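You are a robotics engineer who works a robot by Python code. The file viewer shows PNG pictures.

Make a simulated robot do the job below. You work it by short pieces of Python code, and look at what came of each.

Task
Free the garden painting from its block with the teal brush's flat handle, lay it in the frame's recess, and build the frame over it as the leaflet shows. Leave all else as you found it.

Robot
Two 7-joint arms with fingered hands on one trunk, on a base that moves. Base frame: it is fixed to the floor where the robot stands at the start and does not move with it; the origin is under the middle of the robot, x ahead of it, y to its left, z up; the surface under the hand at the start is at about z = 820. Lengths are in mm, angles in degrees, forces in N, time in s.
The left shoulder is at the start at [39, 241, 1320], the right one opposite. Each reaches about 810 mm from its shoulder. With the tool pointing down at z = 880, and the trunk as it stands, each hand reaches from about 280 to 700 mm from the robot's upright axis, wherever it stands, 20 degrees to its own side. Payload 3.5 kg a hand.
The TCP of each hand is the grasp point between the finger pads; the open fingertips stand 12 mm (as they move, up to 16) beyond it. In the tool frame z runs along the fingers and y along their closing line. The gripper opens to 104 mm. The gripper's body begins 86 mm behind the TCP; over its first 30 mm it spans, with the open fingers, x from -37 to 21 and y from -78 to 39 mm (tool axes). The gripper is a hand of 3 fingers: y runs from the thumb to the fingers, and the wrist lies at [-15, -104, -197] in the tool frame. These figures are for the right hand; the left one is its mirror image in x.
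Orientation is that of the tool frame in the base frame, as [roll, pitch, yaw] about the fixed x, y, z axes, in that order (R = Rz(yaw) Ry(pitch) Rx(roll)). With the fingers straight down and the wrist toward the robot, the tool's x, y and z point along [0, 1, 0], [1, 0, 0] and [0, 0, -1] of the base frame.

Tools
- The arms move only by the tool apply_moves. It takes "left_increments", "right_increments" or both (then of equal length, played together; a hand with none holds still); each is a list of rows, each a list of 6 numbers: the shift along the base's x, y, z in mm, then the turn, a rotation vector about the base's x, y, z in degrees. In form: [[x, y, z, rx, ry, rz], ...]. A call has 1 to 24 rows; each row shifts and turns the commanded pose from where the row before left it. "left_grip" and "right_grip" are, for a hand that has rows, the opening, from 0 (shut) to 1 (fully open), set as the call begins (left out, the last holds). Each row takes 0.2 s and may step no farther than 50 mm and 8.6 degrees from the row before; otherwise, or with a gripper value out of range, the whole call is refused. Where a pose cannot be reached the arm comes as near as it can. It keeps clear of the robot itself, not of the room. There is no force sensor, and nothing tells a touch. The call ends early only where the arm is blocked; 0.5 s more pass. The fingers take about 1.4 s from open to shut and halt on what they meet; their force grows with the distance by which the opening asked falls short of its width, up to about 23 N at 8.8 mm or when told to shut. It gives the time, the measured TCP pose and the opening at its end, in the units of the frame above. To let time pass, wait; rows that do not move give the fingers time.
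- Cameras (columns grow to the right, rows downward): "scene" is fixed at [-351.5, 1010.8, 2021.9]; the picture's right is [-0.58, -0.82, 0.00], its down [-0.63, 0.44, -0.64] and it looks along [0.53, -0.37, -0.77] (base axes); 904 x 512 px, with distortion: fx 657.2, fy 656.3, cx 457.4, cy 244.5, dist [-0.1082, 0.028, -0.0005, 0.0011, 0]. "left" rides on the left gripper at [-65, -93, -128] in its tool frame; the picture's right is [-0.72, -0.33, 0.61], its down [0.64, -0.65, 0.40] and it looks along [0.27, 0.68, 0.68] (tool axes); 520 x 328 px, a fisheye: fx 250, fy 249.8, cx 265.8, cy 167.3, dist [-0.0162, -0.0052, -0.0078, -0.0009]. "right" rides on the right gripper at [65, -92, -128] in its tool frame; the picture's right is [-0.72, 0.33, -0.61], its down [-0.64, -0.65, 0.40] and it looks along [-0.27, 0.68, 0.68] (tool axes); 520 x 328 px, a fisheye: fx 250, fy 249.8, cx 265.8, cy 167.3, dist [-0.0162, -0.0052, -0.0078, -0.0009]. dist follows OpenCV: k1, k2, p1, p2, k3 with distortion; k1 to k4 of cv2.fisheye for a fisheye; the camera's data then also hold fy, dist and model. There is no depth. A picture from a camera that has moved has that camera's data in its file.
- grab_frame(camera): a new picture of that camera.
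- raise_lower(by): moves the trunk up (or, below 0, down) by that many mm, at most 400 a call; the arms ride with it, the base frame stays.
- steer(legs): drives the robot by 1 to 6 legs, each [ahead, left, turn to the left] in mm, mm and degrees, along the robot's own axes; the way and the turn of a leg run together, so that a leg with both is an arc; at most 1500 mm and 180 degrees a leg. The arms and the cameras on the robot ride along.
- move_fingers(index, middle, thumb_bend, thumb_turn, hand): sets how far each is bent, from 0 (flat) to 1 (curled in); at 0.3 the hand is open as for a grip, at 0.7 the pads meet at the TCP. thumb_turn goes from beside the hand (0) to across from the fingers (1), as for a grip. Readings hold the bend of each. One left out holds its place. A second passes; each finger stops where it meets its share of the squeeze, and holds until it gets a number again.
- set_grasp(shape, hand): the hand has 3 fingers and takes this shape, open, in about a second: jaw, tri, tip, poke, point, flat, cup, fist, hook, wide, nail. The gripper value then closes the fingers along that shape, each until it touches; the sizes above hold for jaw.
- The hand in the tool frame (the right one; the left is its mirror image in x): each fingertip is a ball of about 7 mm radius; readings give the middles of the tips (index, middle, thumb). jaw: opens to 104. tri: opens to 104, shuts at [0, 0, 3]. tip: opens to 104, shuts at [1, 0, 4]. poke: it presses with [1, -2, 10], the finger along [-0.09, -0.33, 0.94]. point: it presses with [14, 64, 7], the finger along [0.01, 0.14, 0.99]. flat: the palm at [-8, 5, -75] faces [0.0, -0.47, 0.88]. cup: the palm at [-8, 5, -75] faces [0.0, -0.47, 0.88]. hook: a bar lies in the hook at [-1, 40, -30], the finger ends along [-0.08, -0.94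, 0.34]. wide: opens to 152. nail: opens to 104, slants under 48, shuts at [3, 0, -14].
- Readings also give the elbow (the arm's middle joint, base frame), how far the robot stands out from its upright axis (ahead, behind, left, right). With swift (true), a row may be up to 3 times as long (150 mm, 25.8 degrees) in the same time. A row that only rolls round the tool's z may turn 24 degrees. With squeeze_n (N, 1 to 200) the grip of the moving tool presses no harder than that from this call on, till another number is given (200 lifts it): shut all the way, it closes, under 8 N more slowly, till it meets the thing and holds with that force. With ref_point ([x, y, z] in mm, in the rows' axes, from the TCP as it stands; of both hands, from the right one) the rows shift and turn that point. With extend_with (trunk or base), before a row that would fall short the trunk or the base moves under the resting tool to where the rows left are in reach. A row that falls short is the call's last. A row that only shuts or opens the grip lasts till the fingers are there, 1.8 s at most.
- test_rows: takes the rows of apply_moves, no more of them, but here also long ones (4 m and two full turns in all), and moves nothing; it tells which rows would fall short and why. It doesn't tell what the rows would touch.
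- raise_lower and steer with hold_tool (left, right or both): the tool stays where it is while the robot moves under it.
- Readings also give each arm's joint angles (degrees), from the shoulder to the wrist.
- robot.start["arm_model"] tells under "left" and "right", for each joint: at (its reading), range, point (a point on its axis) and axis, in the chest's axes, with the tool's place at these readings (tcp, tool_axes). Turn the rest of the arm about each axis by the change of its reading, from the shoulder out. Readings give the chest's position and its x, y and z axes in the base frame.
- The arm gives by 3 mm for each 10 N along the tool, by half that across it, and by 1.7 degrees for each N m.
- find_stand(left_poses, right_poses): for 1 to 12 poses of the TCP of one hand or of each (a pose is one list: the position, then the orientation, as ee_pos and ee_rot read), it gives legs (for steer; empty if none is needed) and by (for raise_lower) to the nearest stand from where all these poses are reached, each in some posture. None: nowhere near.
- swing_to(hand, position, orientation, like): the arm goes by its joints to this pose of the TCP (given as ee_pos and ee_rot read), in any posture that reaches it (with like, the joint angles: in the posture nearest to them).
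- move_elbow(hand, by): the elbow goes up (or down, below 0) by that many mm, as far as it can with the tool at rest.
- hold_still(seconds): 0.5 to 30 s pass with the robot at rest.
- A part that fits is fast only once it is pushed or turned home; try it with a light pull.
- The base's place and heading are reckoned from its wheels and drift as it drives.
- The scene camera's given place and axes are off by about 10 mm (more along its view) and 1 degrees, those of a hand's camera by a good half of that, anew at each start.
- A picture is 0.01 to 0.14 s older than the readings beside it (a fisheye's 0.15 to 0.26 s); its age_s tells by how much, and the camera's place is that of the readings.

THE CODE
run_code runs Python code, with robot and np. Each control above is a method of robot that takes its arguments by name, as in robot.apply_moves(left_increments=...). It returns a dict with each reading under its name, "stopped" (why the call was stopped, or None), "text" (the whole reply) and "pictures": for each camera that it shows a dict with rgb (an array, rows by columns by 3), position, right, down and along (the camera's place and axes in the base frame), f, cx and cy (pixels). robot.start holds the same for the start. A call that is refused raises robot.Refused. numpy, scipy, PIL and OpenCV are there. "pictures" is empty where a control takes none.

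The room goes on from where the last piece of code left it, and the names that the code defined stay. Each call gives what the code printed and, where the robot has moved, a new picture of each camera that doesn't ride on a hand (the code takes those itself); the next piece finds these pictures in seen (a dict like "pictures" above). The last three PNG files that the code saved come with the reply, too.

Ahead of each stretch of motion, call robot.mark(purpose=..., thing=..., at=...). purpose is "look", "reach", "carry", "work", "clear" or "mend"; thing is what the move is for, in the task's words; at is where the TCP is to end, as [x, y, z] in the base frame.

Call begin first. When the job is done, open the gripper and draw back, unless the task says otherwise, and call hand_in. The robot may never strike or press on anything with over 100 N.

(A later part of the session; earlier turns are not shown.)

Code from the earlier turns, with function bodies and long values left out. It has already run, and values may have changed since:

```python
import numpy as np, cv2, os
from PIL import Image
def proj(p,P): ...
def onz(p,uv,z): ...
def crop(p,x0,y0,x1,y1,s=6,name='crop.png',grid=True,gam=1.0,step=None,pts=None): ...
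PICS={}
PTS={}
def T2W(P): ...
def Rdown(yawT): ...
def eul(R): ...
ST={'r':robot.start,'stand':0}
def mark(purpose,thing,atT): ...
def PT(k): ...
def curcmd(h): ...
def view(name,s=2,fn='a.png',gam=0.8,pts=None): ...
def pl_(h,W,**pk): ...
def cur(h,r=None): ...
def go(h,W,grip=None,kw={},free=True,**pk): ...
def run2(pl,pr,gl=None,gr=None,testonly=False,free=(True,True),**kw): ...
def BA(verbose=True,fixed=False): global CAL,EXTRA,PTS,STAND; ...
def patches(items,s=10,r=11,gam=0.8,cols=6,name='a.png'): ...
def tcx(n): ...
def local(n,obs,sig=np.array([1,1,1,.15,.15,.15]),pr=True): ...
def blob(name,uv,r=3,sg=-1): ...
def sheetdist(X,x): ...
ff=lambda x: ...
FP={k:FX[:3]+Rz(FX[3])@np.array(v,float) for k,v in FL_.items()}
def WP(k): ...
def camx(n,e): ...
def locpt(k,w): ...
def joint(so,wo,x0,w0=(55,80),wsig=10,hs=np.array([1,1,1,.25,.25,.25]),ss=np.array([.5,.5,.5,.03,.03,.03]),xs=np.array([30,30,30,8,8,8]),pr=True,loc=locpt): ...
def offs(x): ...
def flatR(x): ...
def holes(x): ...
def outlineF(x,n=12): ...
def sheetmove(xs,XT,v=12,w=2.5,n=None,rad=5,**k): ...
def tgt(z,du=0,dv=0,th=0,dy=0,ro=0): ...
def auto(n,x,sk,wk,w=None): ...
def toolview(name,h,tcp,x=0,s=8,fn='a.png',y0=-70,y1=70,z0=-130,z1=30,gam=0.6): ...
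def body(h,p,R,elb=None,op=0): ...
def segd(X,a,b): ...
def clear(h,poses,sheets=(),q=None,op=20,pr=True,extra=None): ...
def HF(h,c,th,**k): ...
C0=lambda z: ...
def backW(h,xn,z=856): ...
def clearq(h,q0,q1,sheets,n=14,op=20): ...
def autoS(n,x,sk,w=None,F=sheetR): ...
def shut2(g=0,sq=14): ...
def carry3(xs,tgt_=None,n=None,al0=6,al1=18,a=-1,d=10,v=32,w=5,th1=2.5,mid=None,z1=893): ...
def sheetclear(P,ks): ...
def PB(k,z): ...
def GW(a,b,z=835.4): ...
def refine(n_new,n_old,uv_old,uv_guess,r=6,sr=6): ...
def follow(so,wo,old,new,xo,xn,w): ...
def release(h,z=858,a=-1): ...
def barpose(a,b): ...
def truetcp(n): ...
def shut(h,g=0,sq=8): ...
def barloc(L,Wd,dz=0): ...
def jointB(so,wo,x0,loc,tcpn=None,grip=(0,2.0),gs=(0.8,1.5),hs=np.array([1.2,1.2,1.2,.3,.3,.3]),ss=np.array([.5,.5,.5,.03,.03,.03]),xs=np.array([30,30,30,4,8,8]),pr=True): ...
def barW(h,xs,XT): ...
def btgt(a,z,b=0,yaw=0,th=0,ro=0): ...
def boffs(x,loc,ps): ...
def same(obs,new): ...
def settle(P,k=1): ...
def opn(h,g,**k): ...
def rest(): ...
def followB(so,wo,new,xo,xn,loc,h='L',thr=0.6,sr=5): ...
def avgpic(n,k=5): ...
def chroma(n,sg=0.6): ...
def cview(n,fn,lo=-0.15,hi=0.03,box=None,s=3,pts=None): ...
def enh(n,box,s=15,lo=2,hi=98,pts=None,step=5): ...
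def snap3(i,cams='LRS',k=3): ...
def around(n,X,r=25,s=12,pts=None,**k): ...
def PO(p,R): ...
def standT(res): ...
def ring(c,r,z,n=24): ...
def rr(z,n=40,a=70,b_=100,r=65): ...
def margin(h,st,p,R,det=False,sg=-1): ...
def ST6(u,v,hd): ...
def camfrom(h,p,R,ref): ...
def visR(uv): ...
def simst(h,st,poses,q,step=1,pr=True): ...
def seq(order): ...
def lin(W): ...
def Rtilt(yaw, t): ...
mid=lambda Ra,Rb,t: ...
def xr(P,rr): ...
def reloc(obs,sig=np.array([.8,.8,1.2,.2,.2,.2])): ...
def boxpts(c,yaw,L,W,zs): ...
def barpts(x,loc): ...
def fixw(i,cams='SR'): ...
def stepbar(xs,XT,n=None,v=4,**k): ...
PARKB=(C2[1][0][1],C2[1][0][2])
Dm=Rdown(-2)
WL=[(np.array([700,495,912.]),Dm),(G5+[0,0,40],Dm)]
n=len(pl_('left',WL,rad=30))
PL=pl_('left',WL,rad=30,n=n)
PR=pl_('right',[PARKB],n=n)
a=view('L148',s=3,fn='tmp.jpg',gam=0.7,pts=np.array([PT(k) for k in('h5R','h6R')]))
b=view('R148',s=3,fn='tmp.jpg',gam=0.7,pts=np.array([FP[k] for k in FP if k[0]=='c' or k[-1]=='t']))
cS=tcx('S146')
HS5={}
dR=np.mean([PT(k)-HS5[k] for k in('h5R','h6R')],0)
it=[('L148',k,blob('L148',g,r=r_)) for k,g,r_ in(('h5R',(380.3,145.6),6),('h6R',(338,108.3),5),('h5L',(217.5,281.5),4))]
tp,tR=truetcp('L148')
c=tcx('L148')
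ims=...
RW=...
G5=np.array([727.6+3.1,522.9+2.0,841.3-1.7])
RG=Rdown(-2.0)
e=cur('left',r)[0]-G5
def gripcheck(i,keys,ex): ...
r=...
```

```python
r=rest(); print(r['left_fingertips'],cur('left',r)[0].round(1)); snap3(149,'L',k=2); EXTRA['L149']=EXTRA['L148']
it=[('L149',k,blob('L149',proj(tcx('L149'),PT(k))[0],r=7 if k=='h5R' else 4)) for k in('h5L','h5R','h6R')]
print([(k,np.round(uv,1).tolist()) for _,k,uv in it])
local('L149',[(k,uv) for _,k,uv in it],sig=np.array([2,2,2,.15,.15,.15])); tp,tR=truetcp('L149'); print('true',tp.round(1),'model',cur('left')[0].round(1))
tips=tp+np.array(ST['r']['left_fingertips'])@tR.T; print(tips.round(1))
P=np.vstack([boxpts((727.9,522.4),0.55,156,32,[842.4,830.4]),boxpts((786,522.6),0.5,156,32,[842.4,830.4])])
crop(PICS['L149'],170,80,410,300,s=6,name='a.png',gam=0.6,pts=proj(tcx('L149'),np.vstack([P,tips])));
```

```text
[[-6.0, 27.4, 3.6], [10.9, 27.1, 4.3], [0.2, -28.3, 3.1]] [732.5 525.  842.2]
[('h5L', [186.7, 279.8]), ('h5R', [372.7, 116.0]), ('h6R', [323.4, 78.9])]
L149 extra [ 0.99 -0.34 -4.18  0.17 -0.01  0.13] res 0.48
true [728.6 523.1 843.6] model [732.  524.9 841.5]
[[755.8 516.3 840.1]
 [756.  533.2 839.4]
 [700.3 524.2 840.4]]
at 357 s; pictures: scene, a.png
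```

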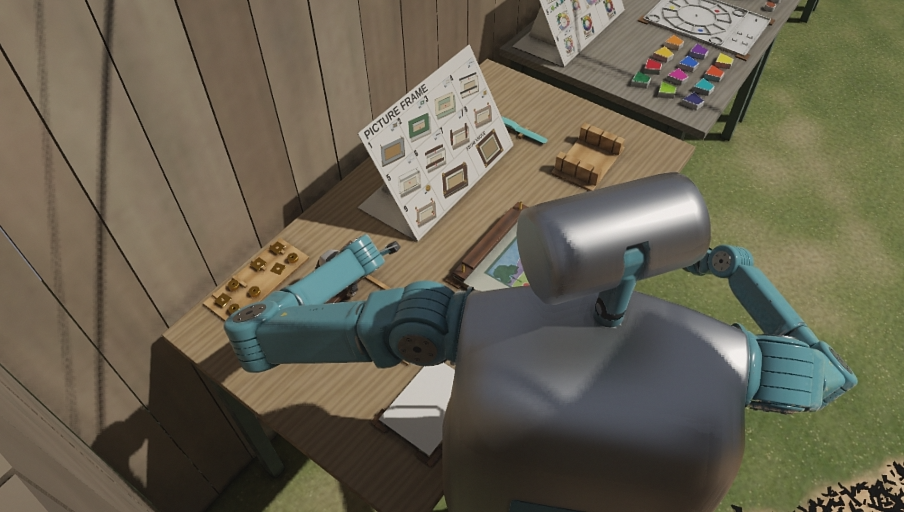

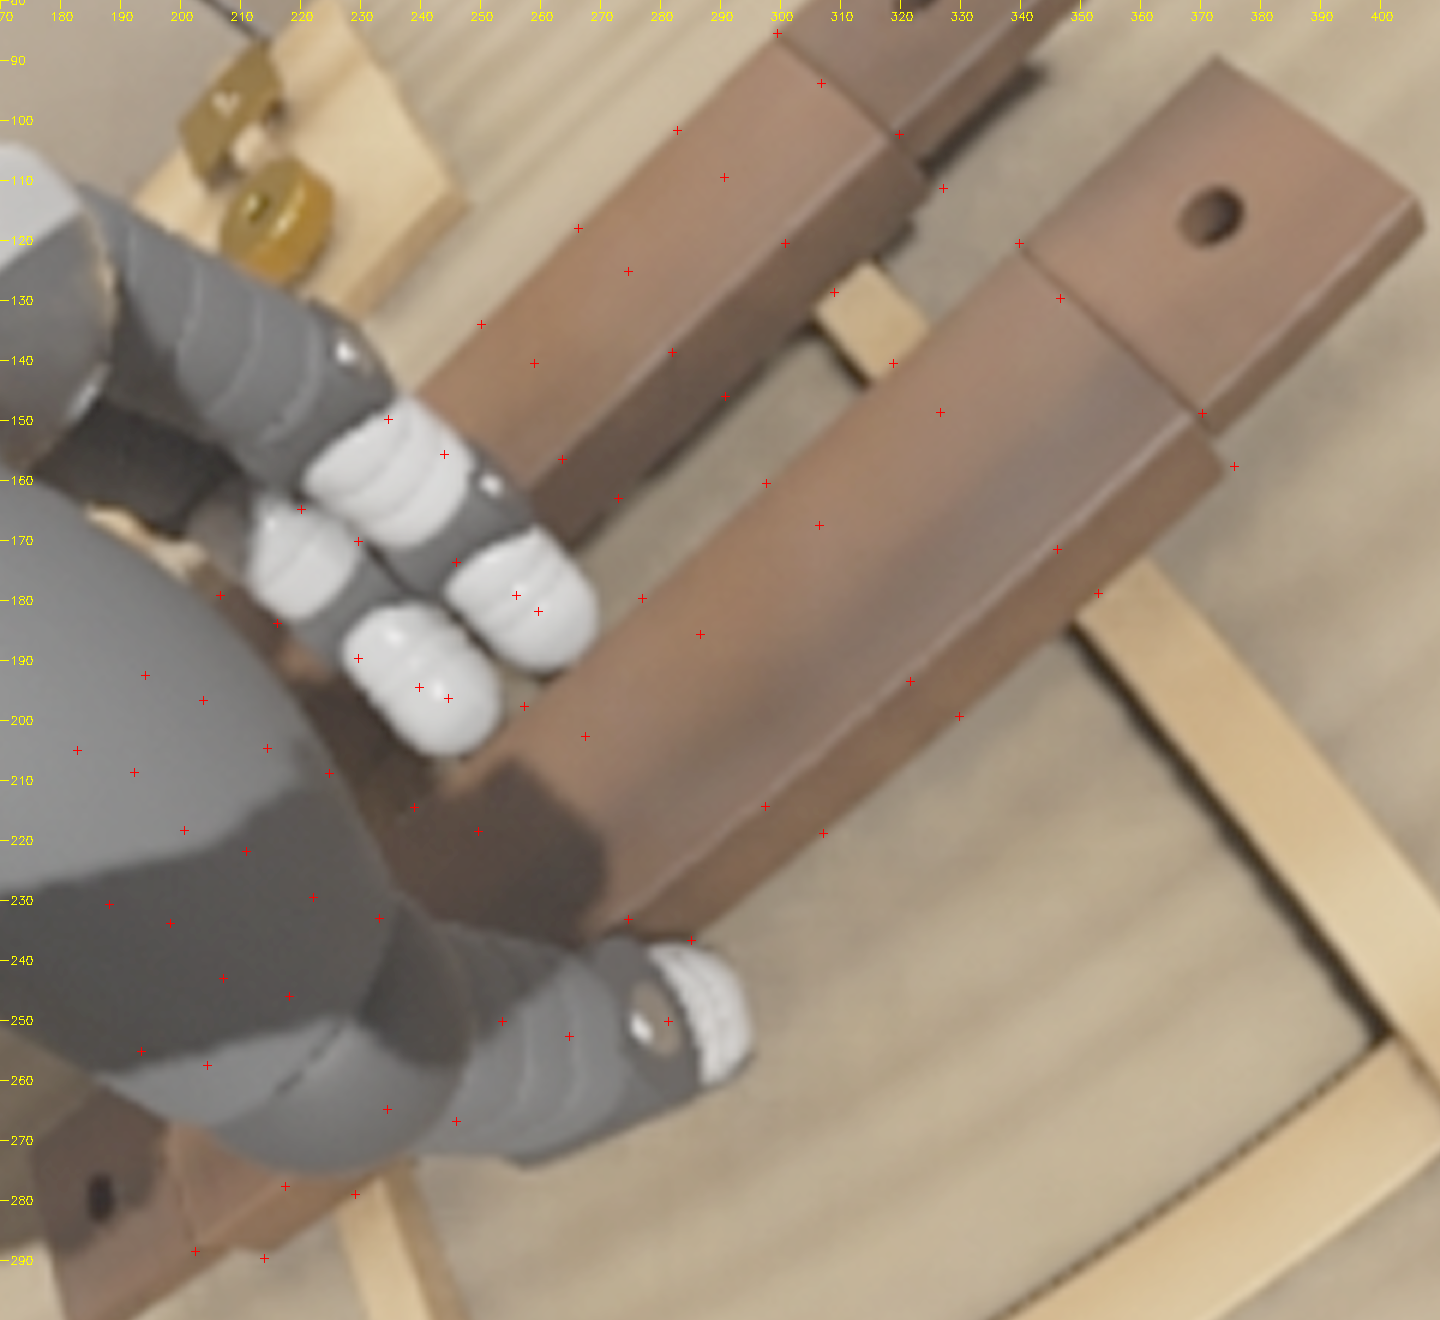

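```python
r=shut('left',0,7); rest(); HH=gripcheck(150,('h5L','h5R','h6R'),'L149')
```

```text
left t 358.7 [731.4 525.5 840.6] z [ 0.001  0.003 -1.   ] y [ 0.999 -0.033  0.001] w 28.4 elb [ 602.  807. 1122.] q [-6, 69, -13, 111, 22, -77, 97]
  tips [[-5.8, 21.7, 3.7], [10.9, 20.8, 3.6], [0.0, -22.7, 2.8]]
true [727.9 524.1 842.6] cmd [731.4 524.7 840.6] [[-5.8, 21.7, 3.7], [10.9, 20.8, 3.6], [0.0, -22.7, 2.8]]
[[729.3 619.3 842.8]
 [728.8 428.8 842.7]
 [788.4 428.4 842.8]] [array([726.8, 616.8, 842.8]), array([728.8, 427.8, 842.7]), array([786.7, 428.4, 842.8])]
at 359 s; pictures: scene, a.png
```

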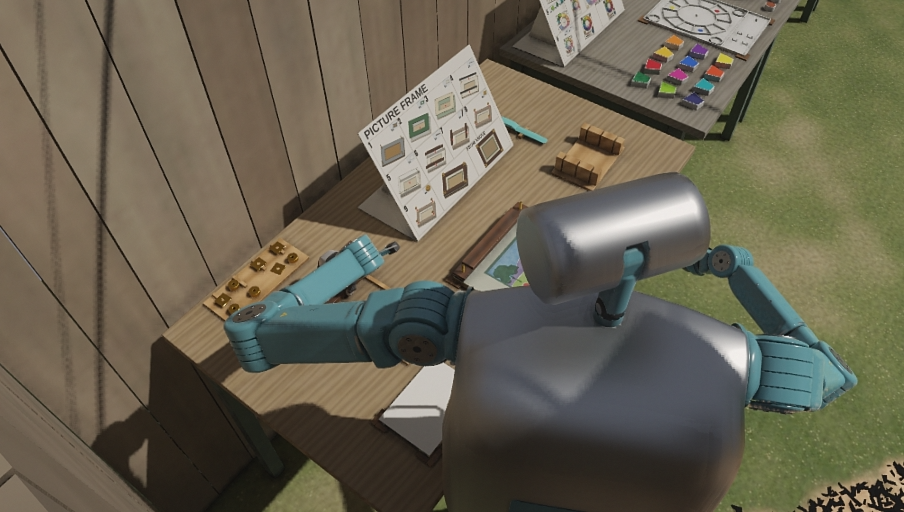

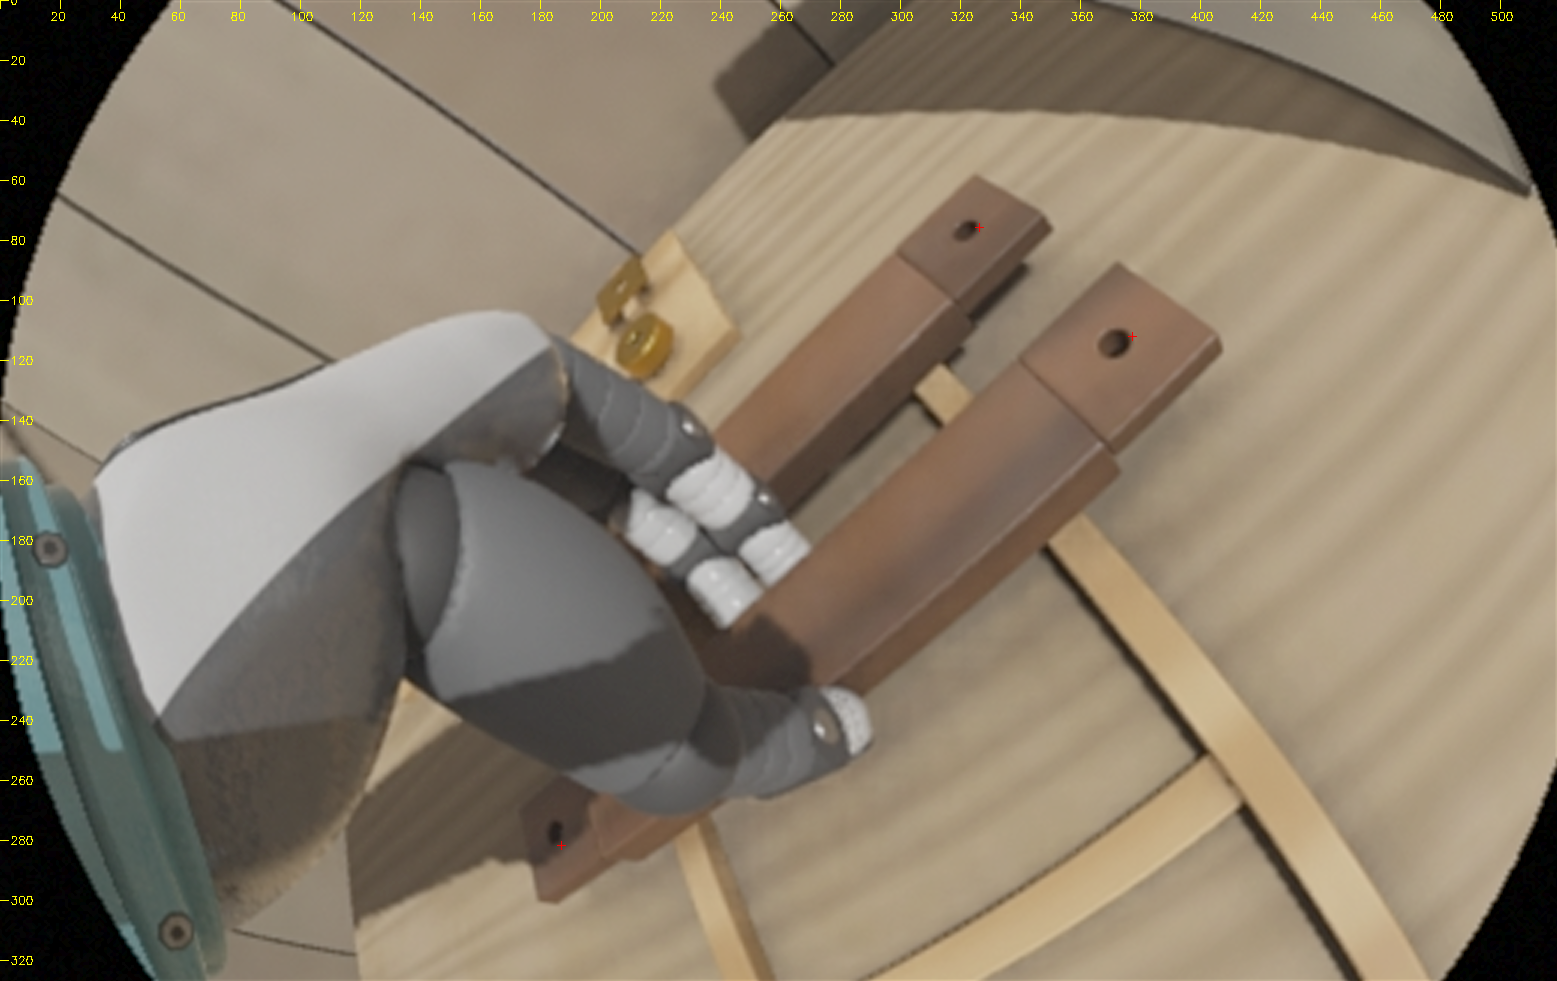

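```python
locS=barloc(188,32)
p,R=curcmd('left'); xb=np.r_[p+[0.3,-0.5,0.7],0,-0.15,0]
def stgt(b,z,**k): k['yaw']=k.get('yaw',0)-90; return btgt(0,z,b=b,**k)
XT=[xb+[-3,0,60,0,0,0],stgt(-119,903)+[15,22,0,0,4,0],stgt(-119,885)]
W=barW('left',xb,XT); print([w[0].round(1) for w in W])
mark('carry','short rail',W[-1][0]-[0,0,30])
r=go('left',W,grip=0,free=False,kw=dict(squeeze_n=10),rad=30,vend=8); print(r['left_fingertips'])
rest(); snap3(151,'LR'); EXTRA['R151']=EXTRA['R148']
x=stgt(-119,885); B=barpts(x,locS)
a=enh('L151',(350,80,430,160),s=12,hi=97); b=enh('L151',(165,250,245,327),s=12,hi=95); b=np.vstack([b,np.zeros((a.shape[0]-b.shape[0],b.shape[1],3),'u1')])
Image.fromarray(np.hstack([a,b])).save('a.png')
Image.fromarray(np.hstack([around('R151',B[1],r=30,s=15,pts=B,hi=97),around('R151',B[0],r=18,s=25,pts=B,hi=95)])).save('b.png')
view('L151',s=3,fn='c.png',gam=0.7,pts=np.vstack([B,[FP[k] for k in('cwTL','cwTR','cwBL','cwBR','pNRt','pFRt')]]));
```

```text
[array([728.4, 524.7, 900.6]), array([452.7, 122.7, 902.3]), array([437.8, 100.6, 884.3])]
left t 363.2 [437.8 101.6 884.1] z [ 0.001 -0.007 -1.   ] y [-0.035 -0.999  0.007] w 25.5 elb [ 489.  484. 1071.] q [58, 12, -52, 64, 38, -59, 11]
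   err [ 0.1  1.  -0.2] [-0.35 -0.13 -0.09]
[[-5.8, 21.7, 3.7], [10.9, 20.8, 3.6], [-0.1, -20.8, 3.3]]
at 364 s; pictures: scene, a.png, b.png, c.png
```

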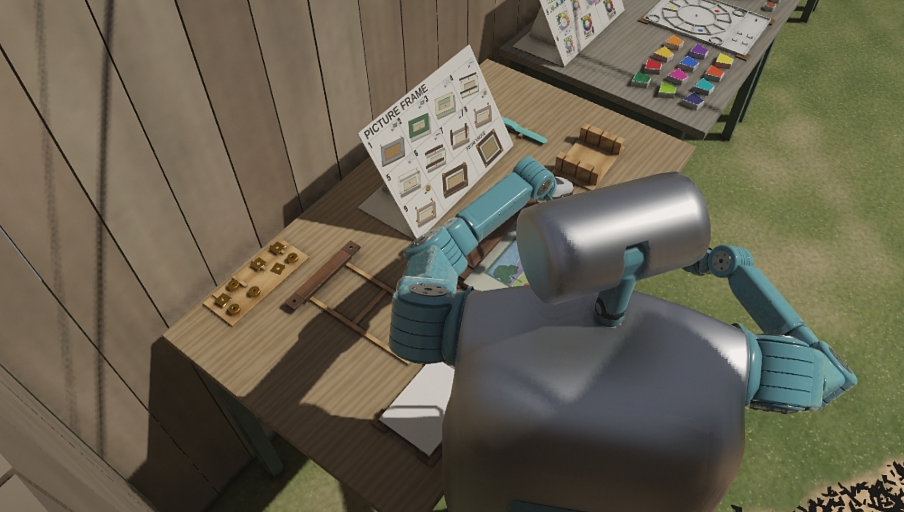

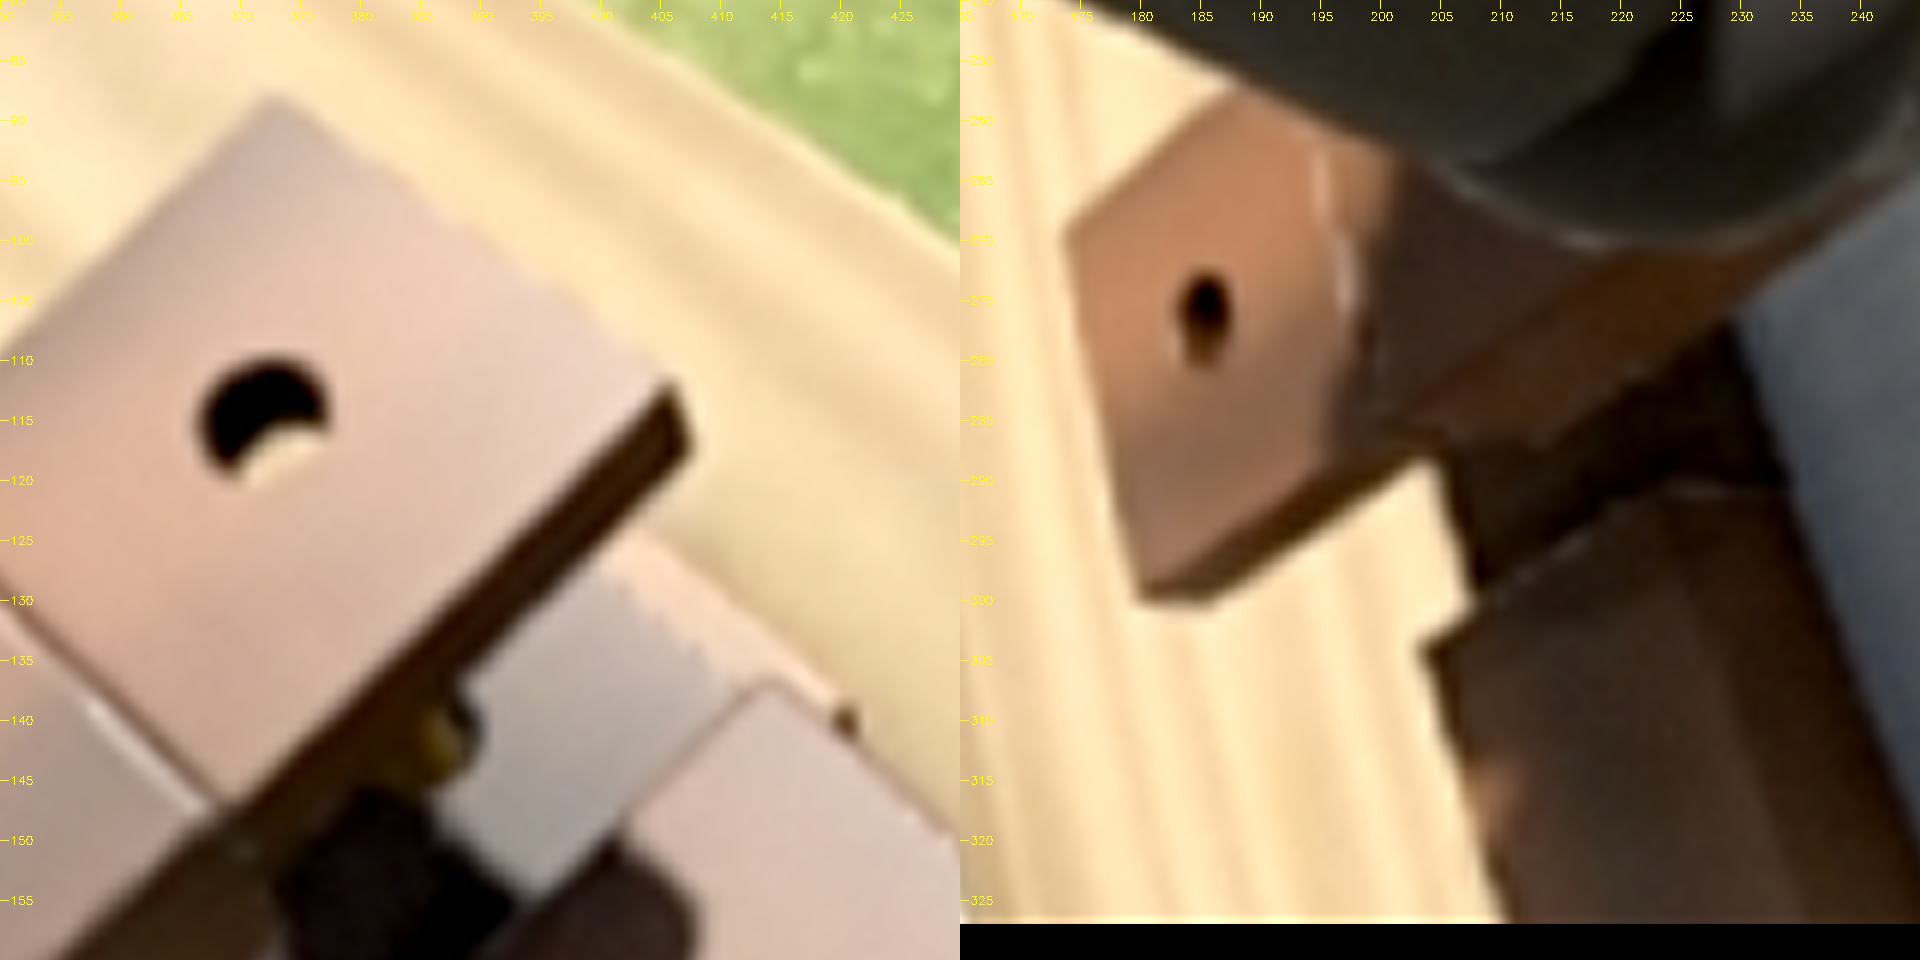

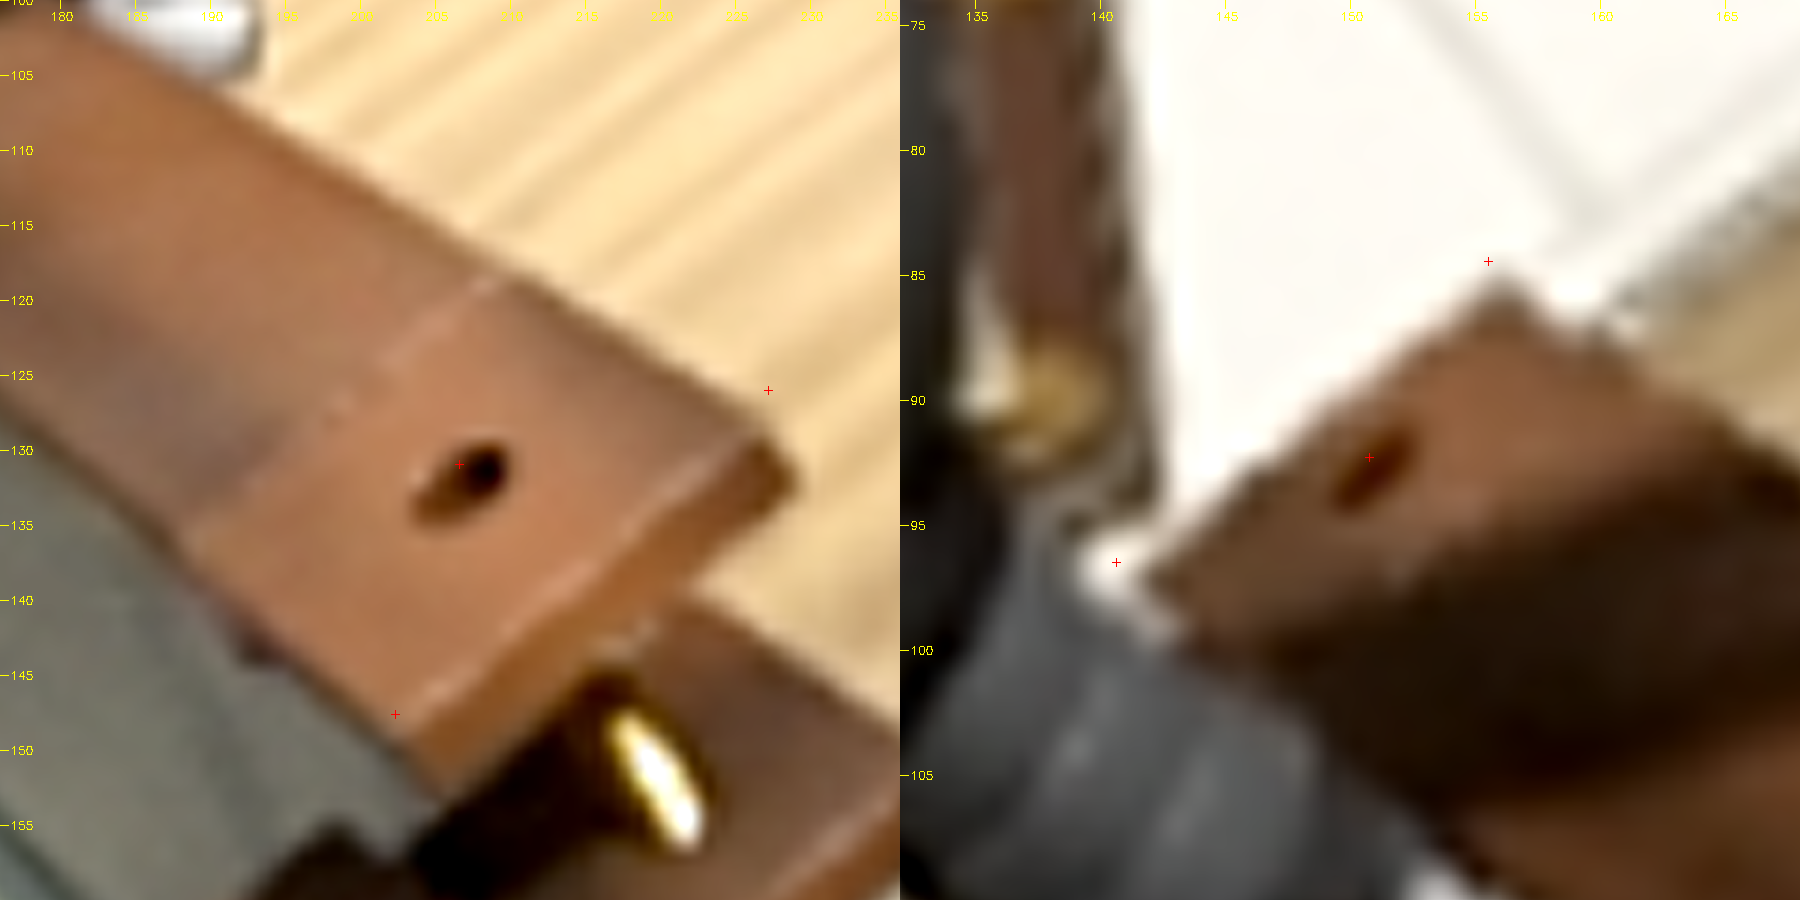

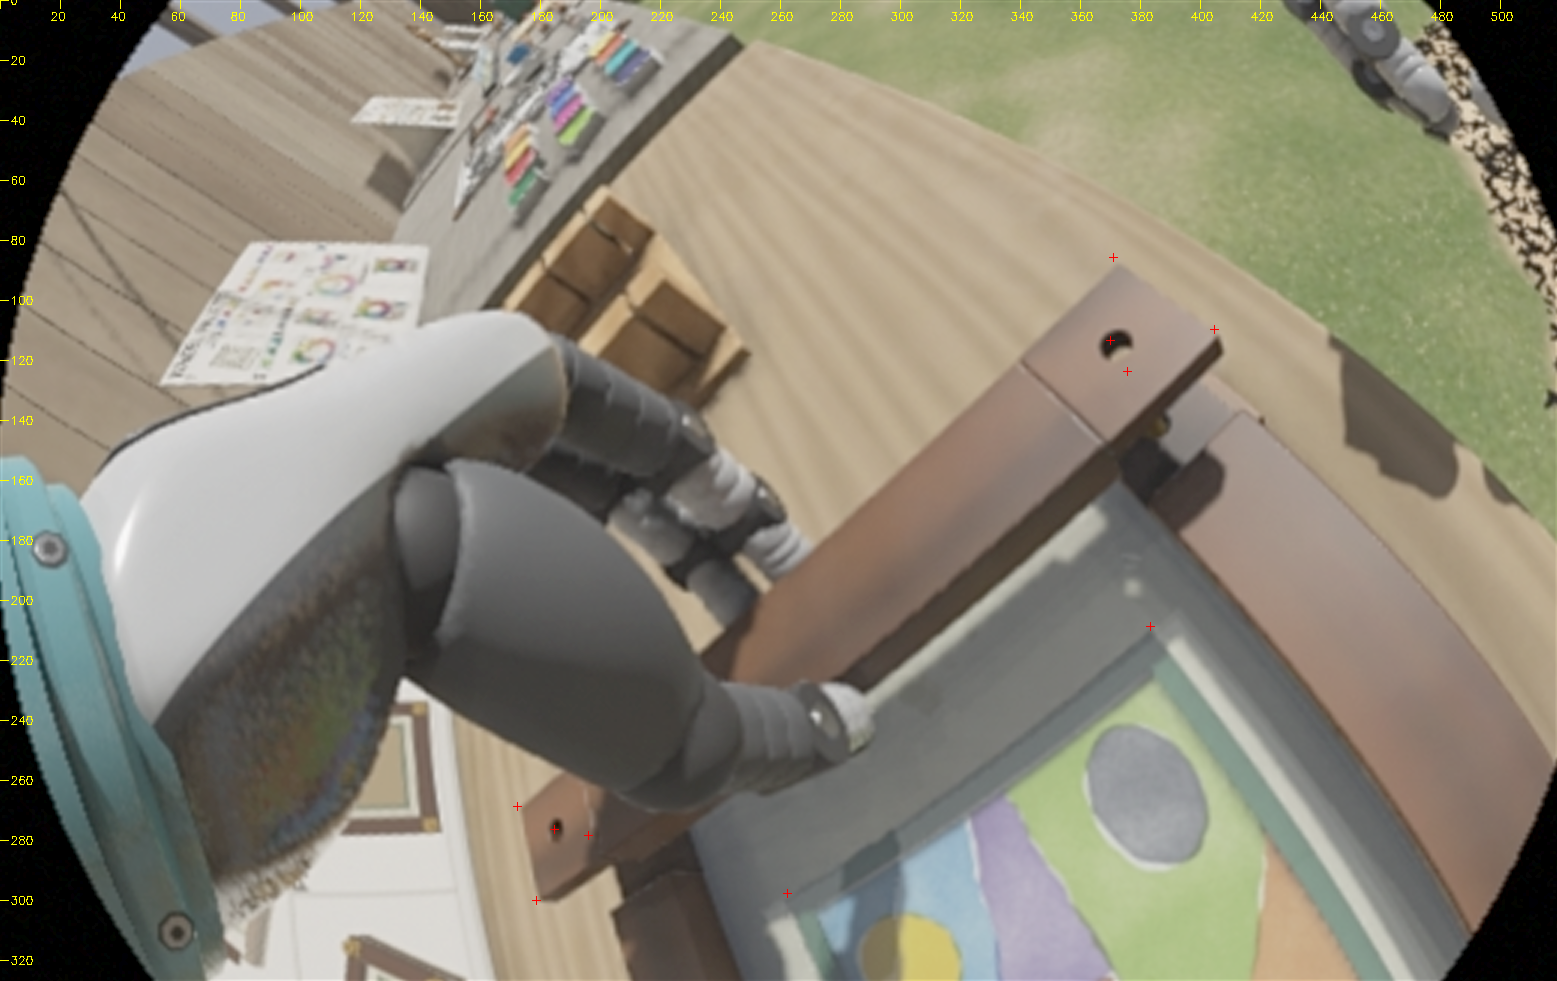

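```python
def barloc2(L,Wd=31.2,e=15.5):
    D={'hL':(0,L/2,0),'hR':(0,-L/2,0),'LN':(-Wd/2,L/2+e,0),'LF':(Wd/2,L/2+e,0),'RN':(-Wd/2,-L/2-e,0),'RF':(Wd/2,-L/2-e,0)}
    return lambda k,w=None: np.array(D[k] if isinstance(k,str) else k,float)
locS=barloc2(188)
Image.fromarray(np.hstack([around('L151',FP[k] if isinstance(k,str) else np.array(k),r=14,s=20,pts=[WP(k)],hi=95) for k in('cwBR','cwTR',PB('pNRb',849.4))])).save('a.png')
so=[('L151','hR',(371.9,114.9)),('L151','RF',(372.8,87.3),.6),('L151','RN',(405.9,111.5),.6),('L151','hL',(185.4,276.7)),('L151','LF',(173.2,269.2),.6),('L151','LN',(179.5,300.1),.6),
    ('R151','hR',(206.6,132.4),.3),('R151','RF',(227.0,128.3),.6),('R151','RN',(202.7,148.6),.6),('R151','hL',(151,92.9),.3),('R151','LF',(156.1,84.8),.6),('R151','LN',(141.5,96.9),.6)]
xs=jointB(so,fixw(151,'R'),stgt(-119,885),locS,'L151',grip=(0.3,-0.7)); boffs(xs,locS,('pFRt','pNRt'))
```

```text
x [436.86 100.67 884.41   0.02 -90.38   0.06] sd [1.15 0.41 0.7  0.95 0.17 0.22]
{'L151': [0.0, -0.38, 0.35, -0.03, 0.02, -0.01], 'R151': [0.16, -0.49, -0.23, -0.01, 0.02, 0.02]}
[]
in tool [-1.   0.5 -0.7] true tcp [437.9 101.1 883.7] cmd [437.8 100.6 884.3]
hL [-0.4 -0.1 11.8]  hR [-0.4  0.8 11.6]
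at 364 s; pictures: a.png
```

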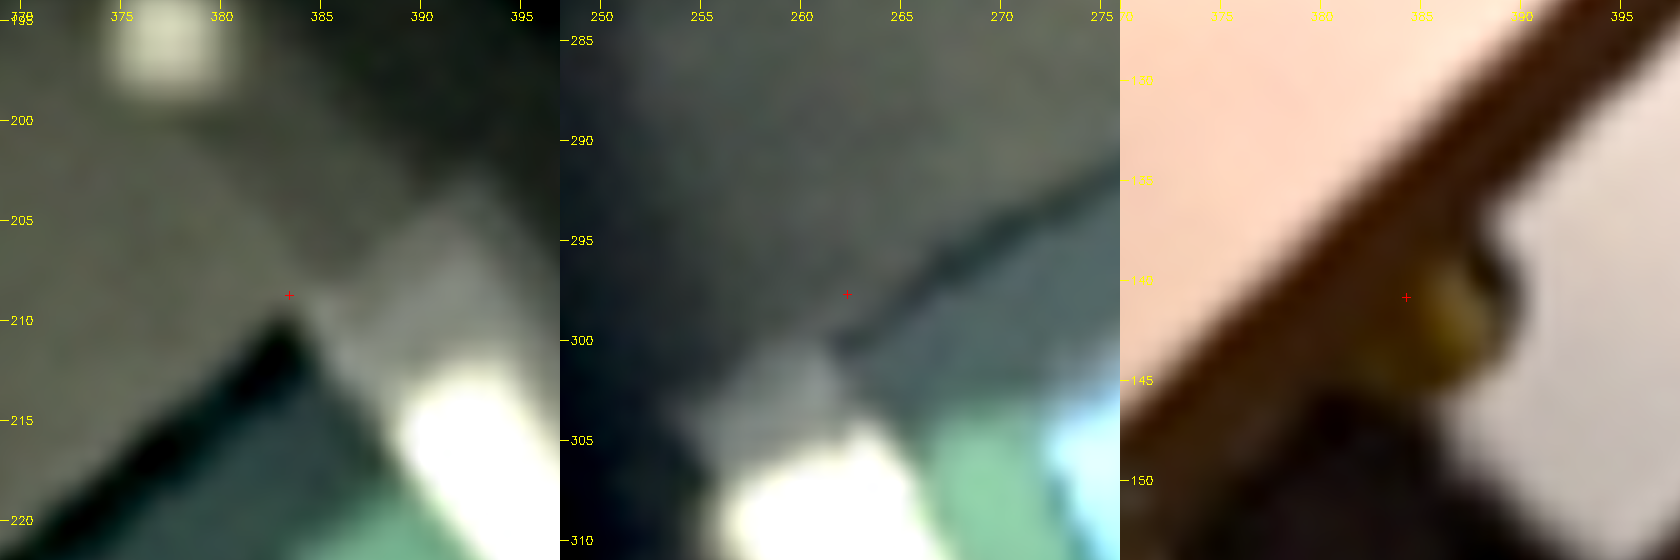

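```python
wl=[('L151','cwBR',(383.6,209.0),.5),('L151','cwTR',(261.2,299.7),.8),('L151',PB('pNRb',849.4),(384.7,141.7),.5)]
xs=jointB(so,wl+fixw(151,'R'),stgt(-119,885),locS,'L151',grip=(0.3,-0.7)); boffs(xs,locS,('pFRt','pNRt'))
xn=stgt(-119,880.6)
r=stepbar(xs,[xn],n=2); snap3(152,'LR')
so2,wl2=followB(so,wl,'152',xs,xn,locS)
xs2=jointB(so2,wl2+fixw(152,'R'),xn,locS,'L152',grip=(0.3,-0.7)); boffs(xs2,locS,('pFRt','pNRt'))
patches([(o[0],o[1] if isinstance(o[1],str) else 'base',o[2]) for o in so2+wl2],s=11,r=11,cols=8,gam=0.6)
```

```text
x [436.81 100.64 884.26   0.04 -90.4    0.  ] sd [0.33 0.31 0.42 0.95 0.15 0.17]
{'L151': [0.04, -0.18, 0.47, -0.1, -0.0, 0.03], 'R151': [0.15, -0.53, -0.2, 0.01, 0.02, 0.01]}
[]
in tool [-1.   0.5 -0.7] true tcp [437.8 101.1 883.5] cmd [437.8 100.6 884.3]
hL [-0.5 -0.1 11.6]  hR [-0.4  0.8 11.6]  
left t 364.3 [438.  101.9 880. ] z [ 0.002 -0.001 -1.   ] y [-0.034 -0.999  0.001] w 25.5 elb [ 491.  481. 1073.] q [58, 12, -52, 64, 38, -58, 11]
   err [-0.2  1.6 -0.6] [-0.02 -0.18 -0.29]
x [437.01 100.41 881.27   0.3  -90.39  -0.25] sd [0.37 0.32 0.43 0.95 0.16 0.17]
{'L152': [-0.54, -0.16, 0.33, -0.15, 0.13, -0.07], 'R152': [0.24, -0.73, -0.3, 0.02, 0.02, 0.04]}
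[('L152', 'cwTR', [0.2, -3.2]), ('L152', [343.0, 101.0, 849.0], [-0.8, -0.4])]
in tool [-1.   0.5 -0.4] true tcp [438.1 100.9 880.9] cmd [438.2 100.3 880.6]
hL [-0.2 -0.4  8.2]  hR [-0.2  0.5  9. ]
at 365 s; pictures: scene, a.png
```

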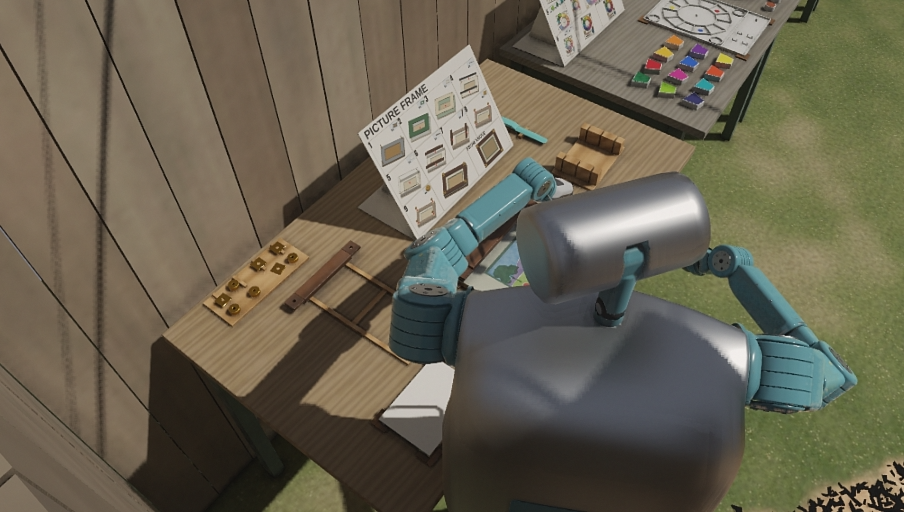

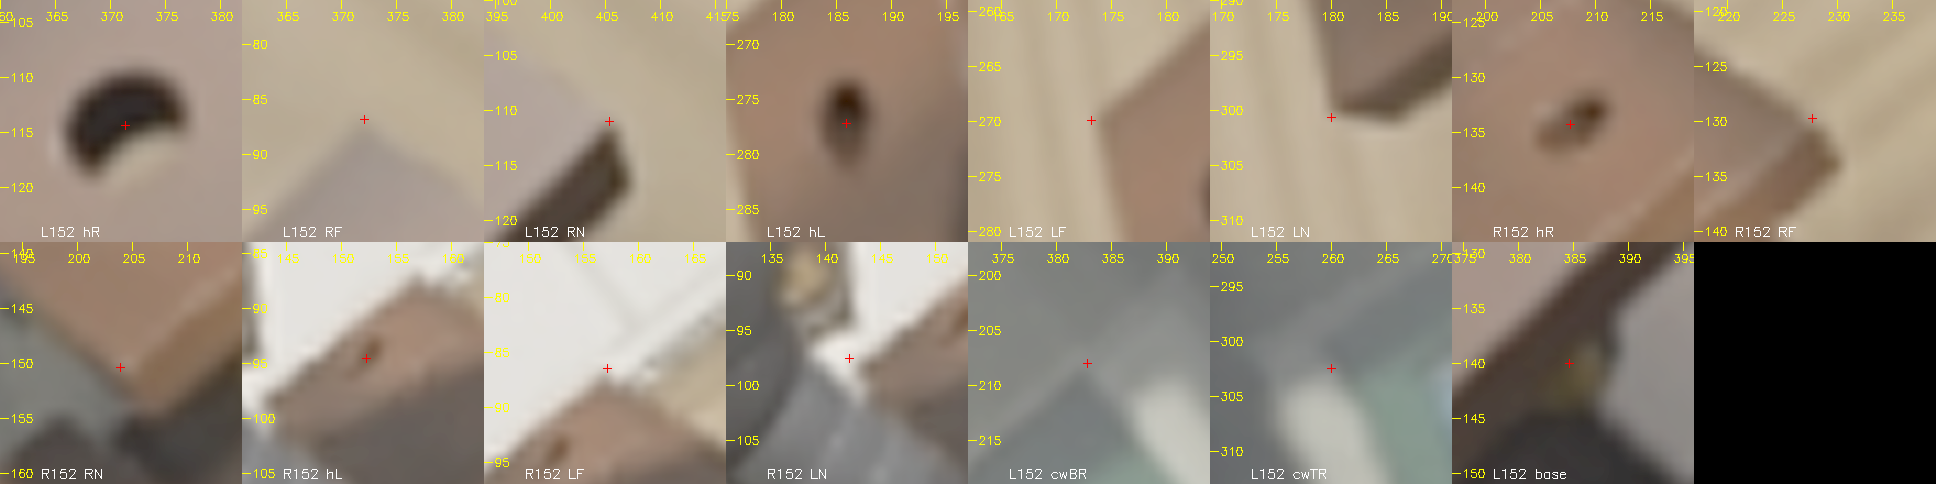

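```python
xs2[3]=0; xn=stgt(-119,869)
r=stepbar(xs2,[stgt(-119,880.5),xn],v=3.5); snap3(153,'LR')
for c in 'LR': EXTRA[c+'153']=EXTRA[c+'152']
B=barpts(xn,locS)
Image.fromarray(np.hstack([around('L153',B[1],r=20,s=12,pts=B,hi=97),around('L153',B[0],r=20,s=12,pts=B,hi=90),around('R153',B[1],r=20,s=12,pts=B,hi=95),around('R153',B[0],r=12,s=20,pts=B,hi=90)])).save('a.png')
```

```text
left t 366.9 [438.8 100.8 867.7] z [ 0.002 -0.003 -1.   ] y [-0.027 -1.     0.003] w 25.5 elb [ 489.  486. 1070.] q [57, 11, -52, 61, 37, -56, 10]
   err [ 0.3  0.6 -0.6] [-0.13  0.09 -0.16]
at 367 s; pictures: scene, a.png
```

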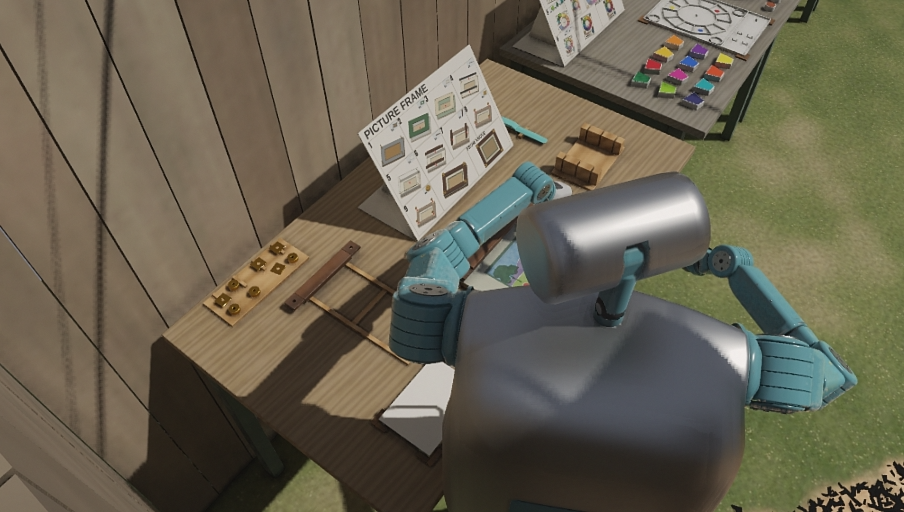

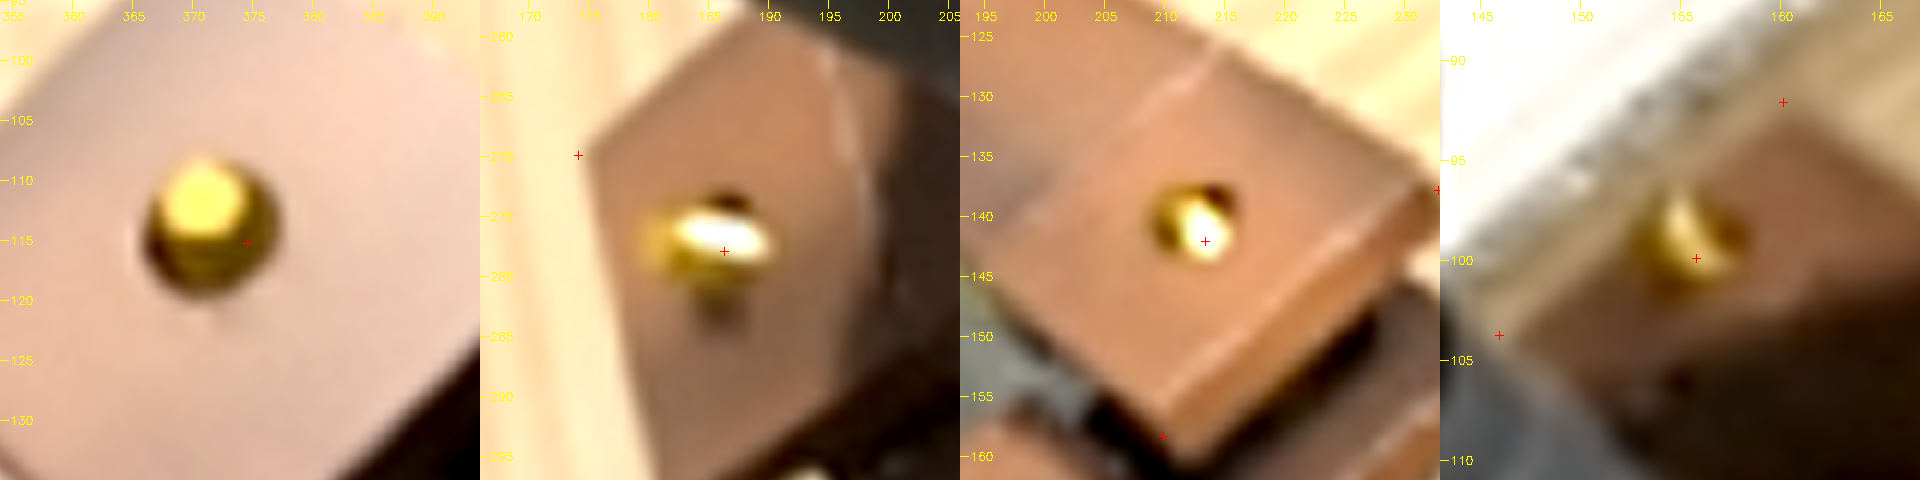

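```python
p,R=curcmd('left')
r=go('left',[(p+[-0.2,0,-13.0],R)],free=False,v=5,vend=2.5); rest(); snap3(154,'LR')
for c in 'LR': EXTRA[c+'154']=EXTRA[c+'152']
xn=stgt(-119,855.6); B=barpts(xn,locS)
Image.fromarray(np.vstack([np.hstack([around('L154',B[1],r=45,s=10,pts=B,hi=97),around('L154',B[0],r=45,s=10,pts=B,hi=90)]),np.hstack([around('R154',B[1],r=45,s=10,pts=B,hi=95),around('R154',B[0],r=30,s=15,pts=B,hi=90)])])).save('a.png')
```

```text
left t 368.5 [439.1 100.5 856.7] z [ 0.001 -0.004 -1.   ] y [-0.026 -1.     0.004] w 25.5 elb [ 484.  483. 1066.] q [57, 10, -52, 60, 37, -55, 10]
   err [0.8 0.3 1.4] [-0.21  0.11 -0.1 ]
at 369 s; pictures: scene, a.png
```

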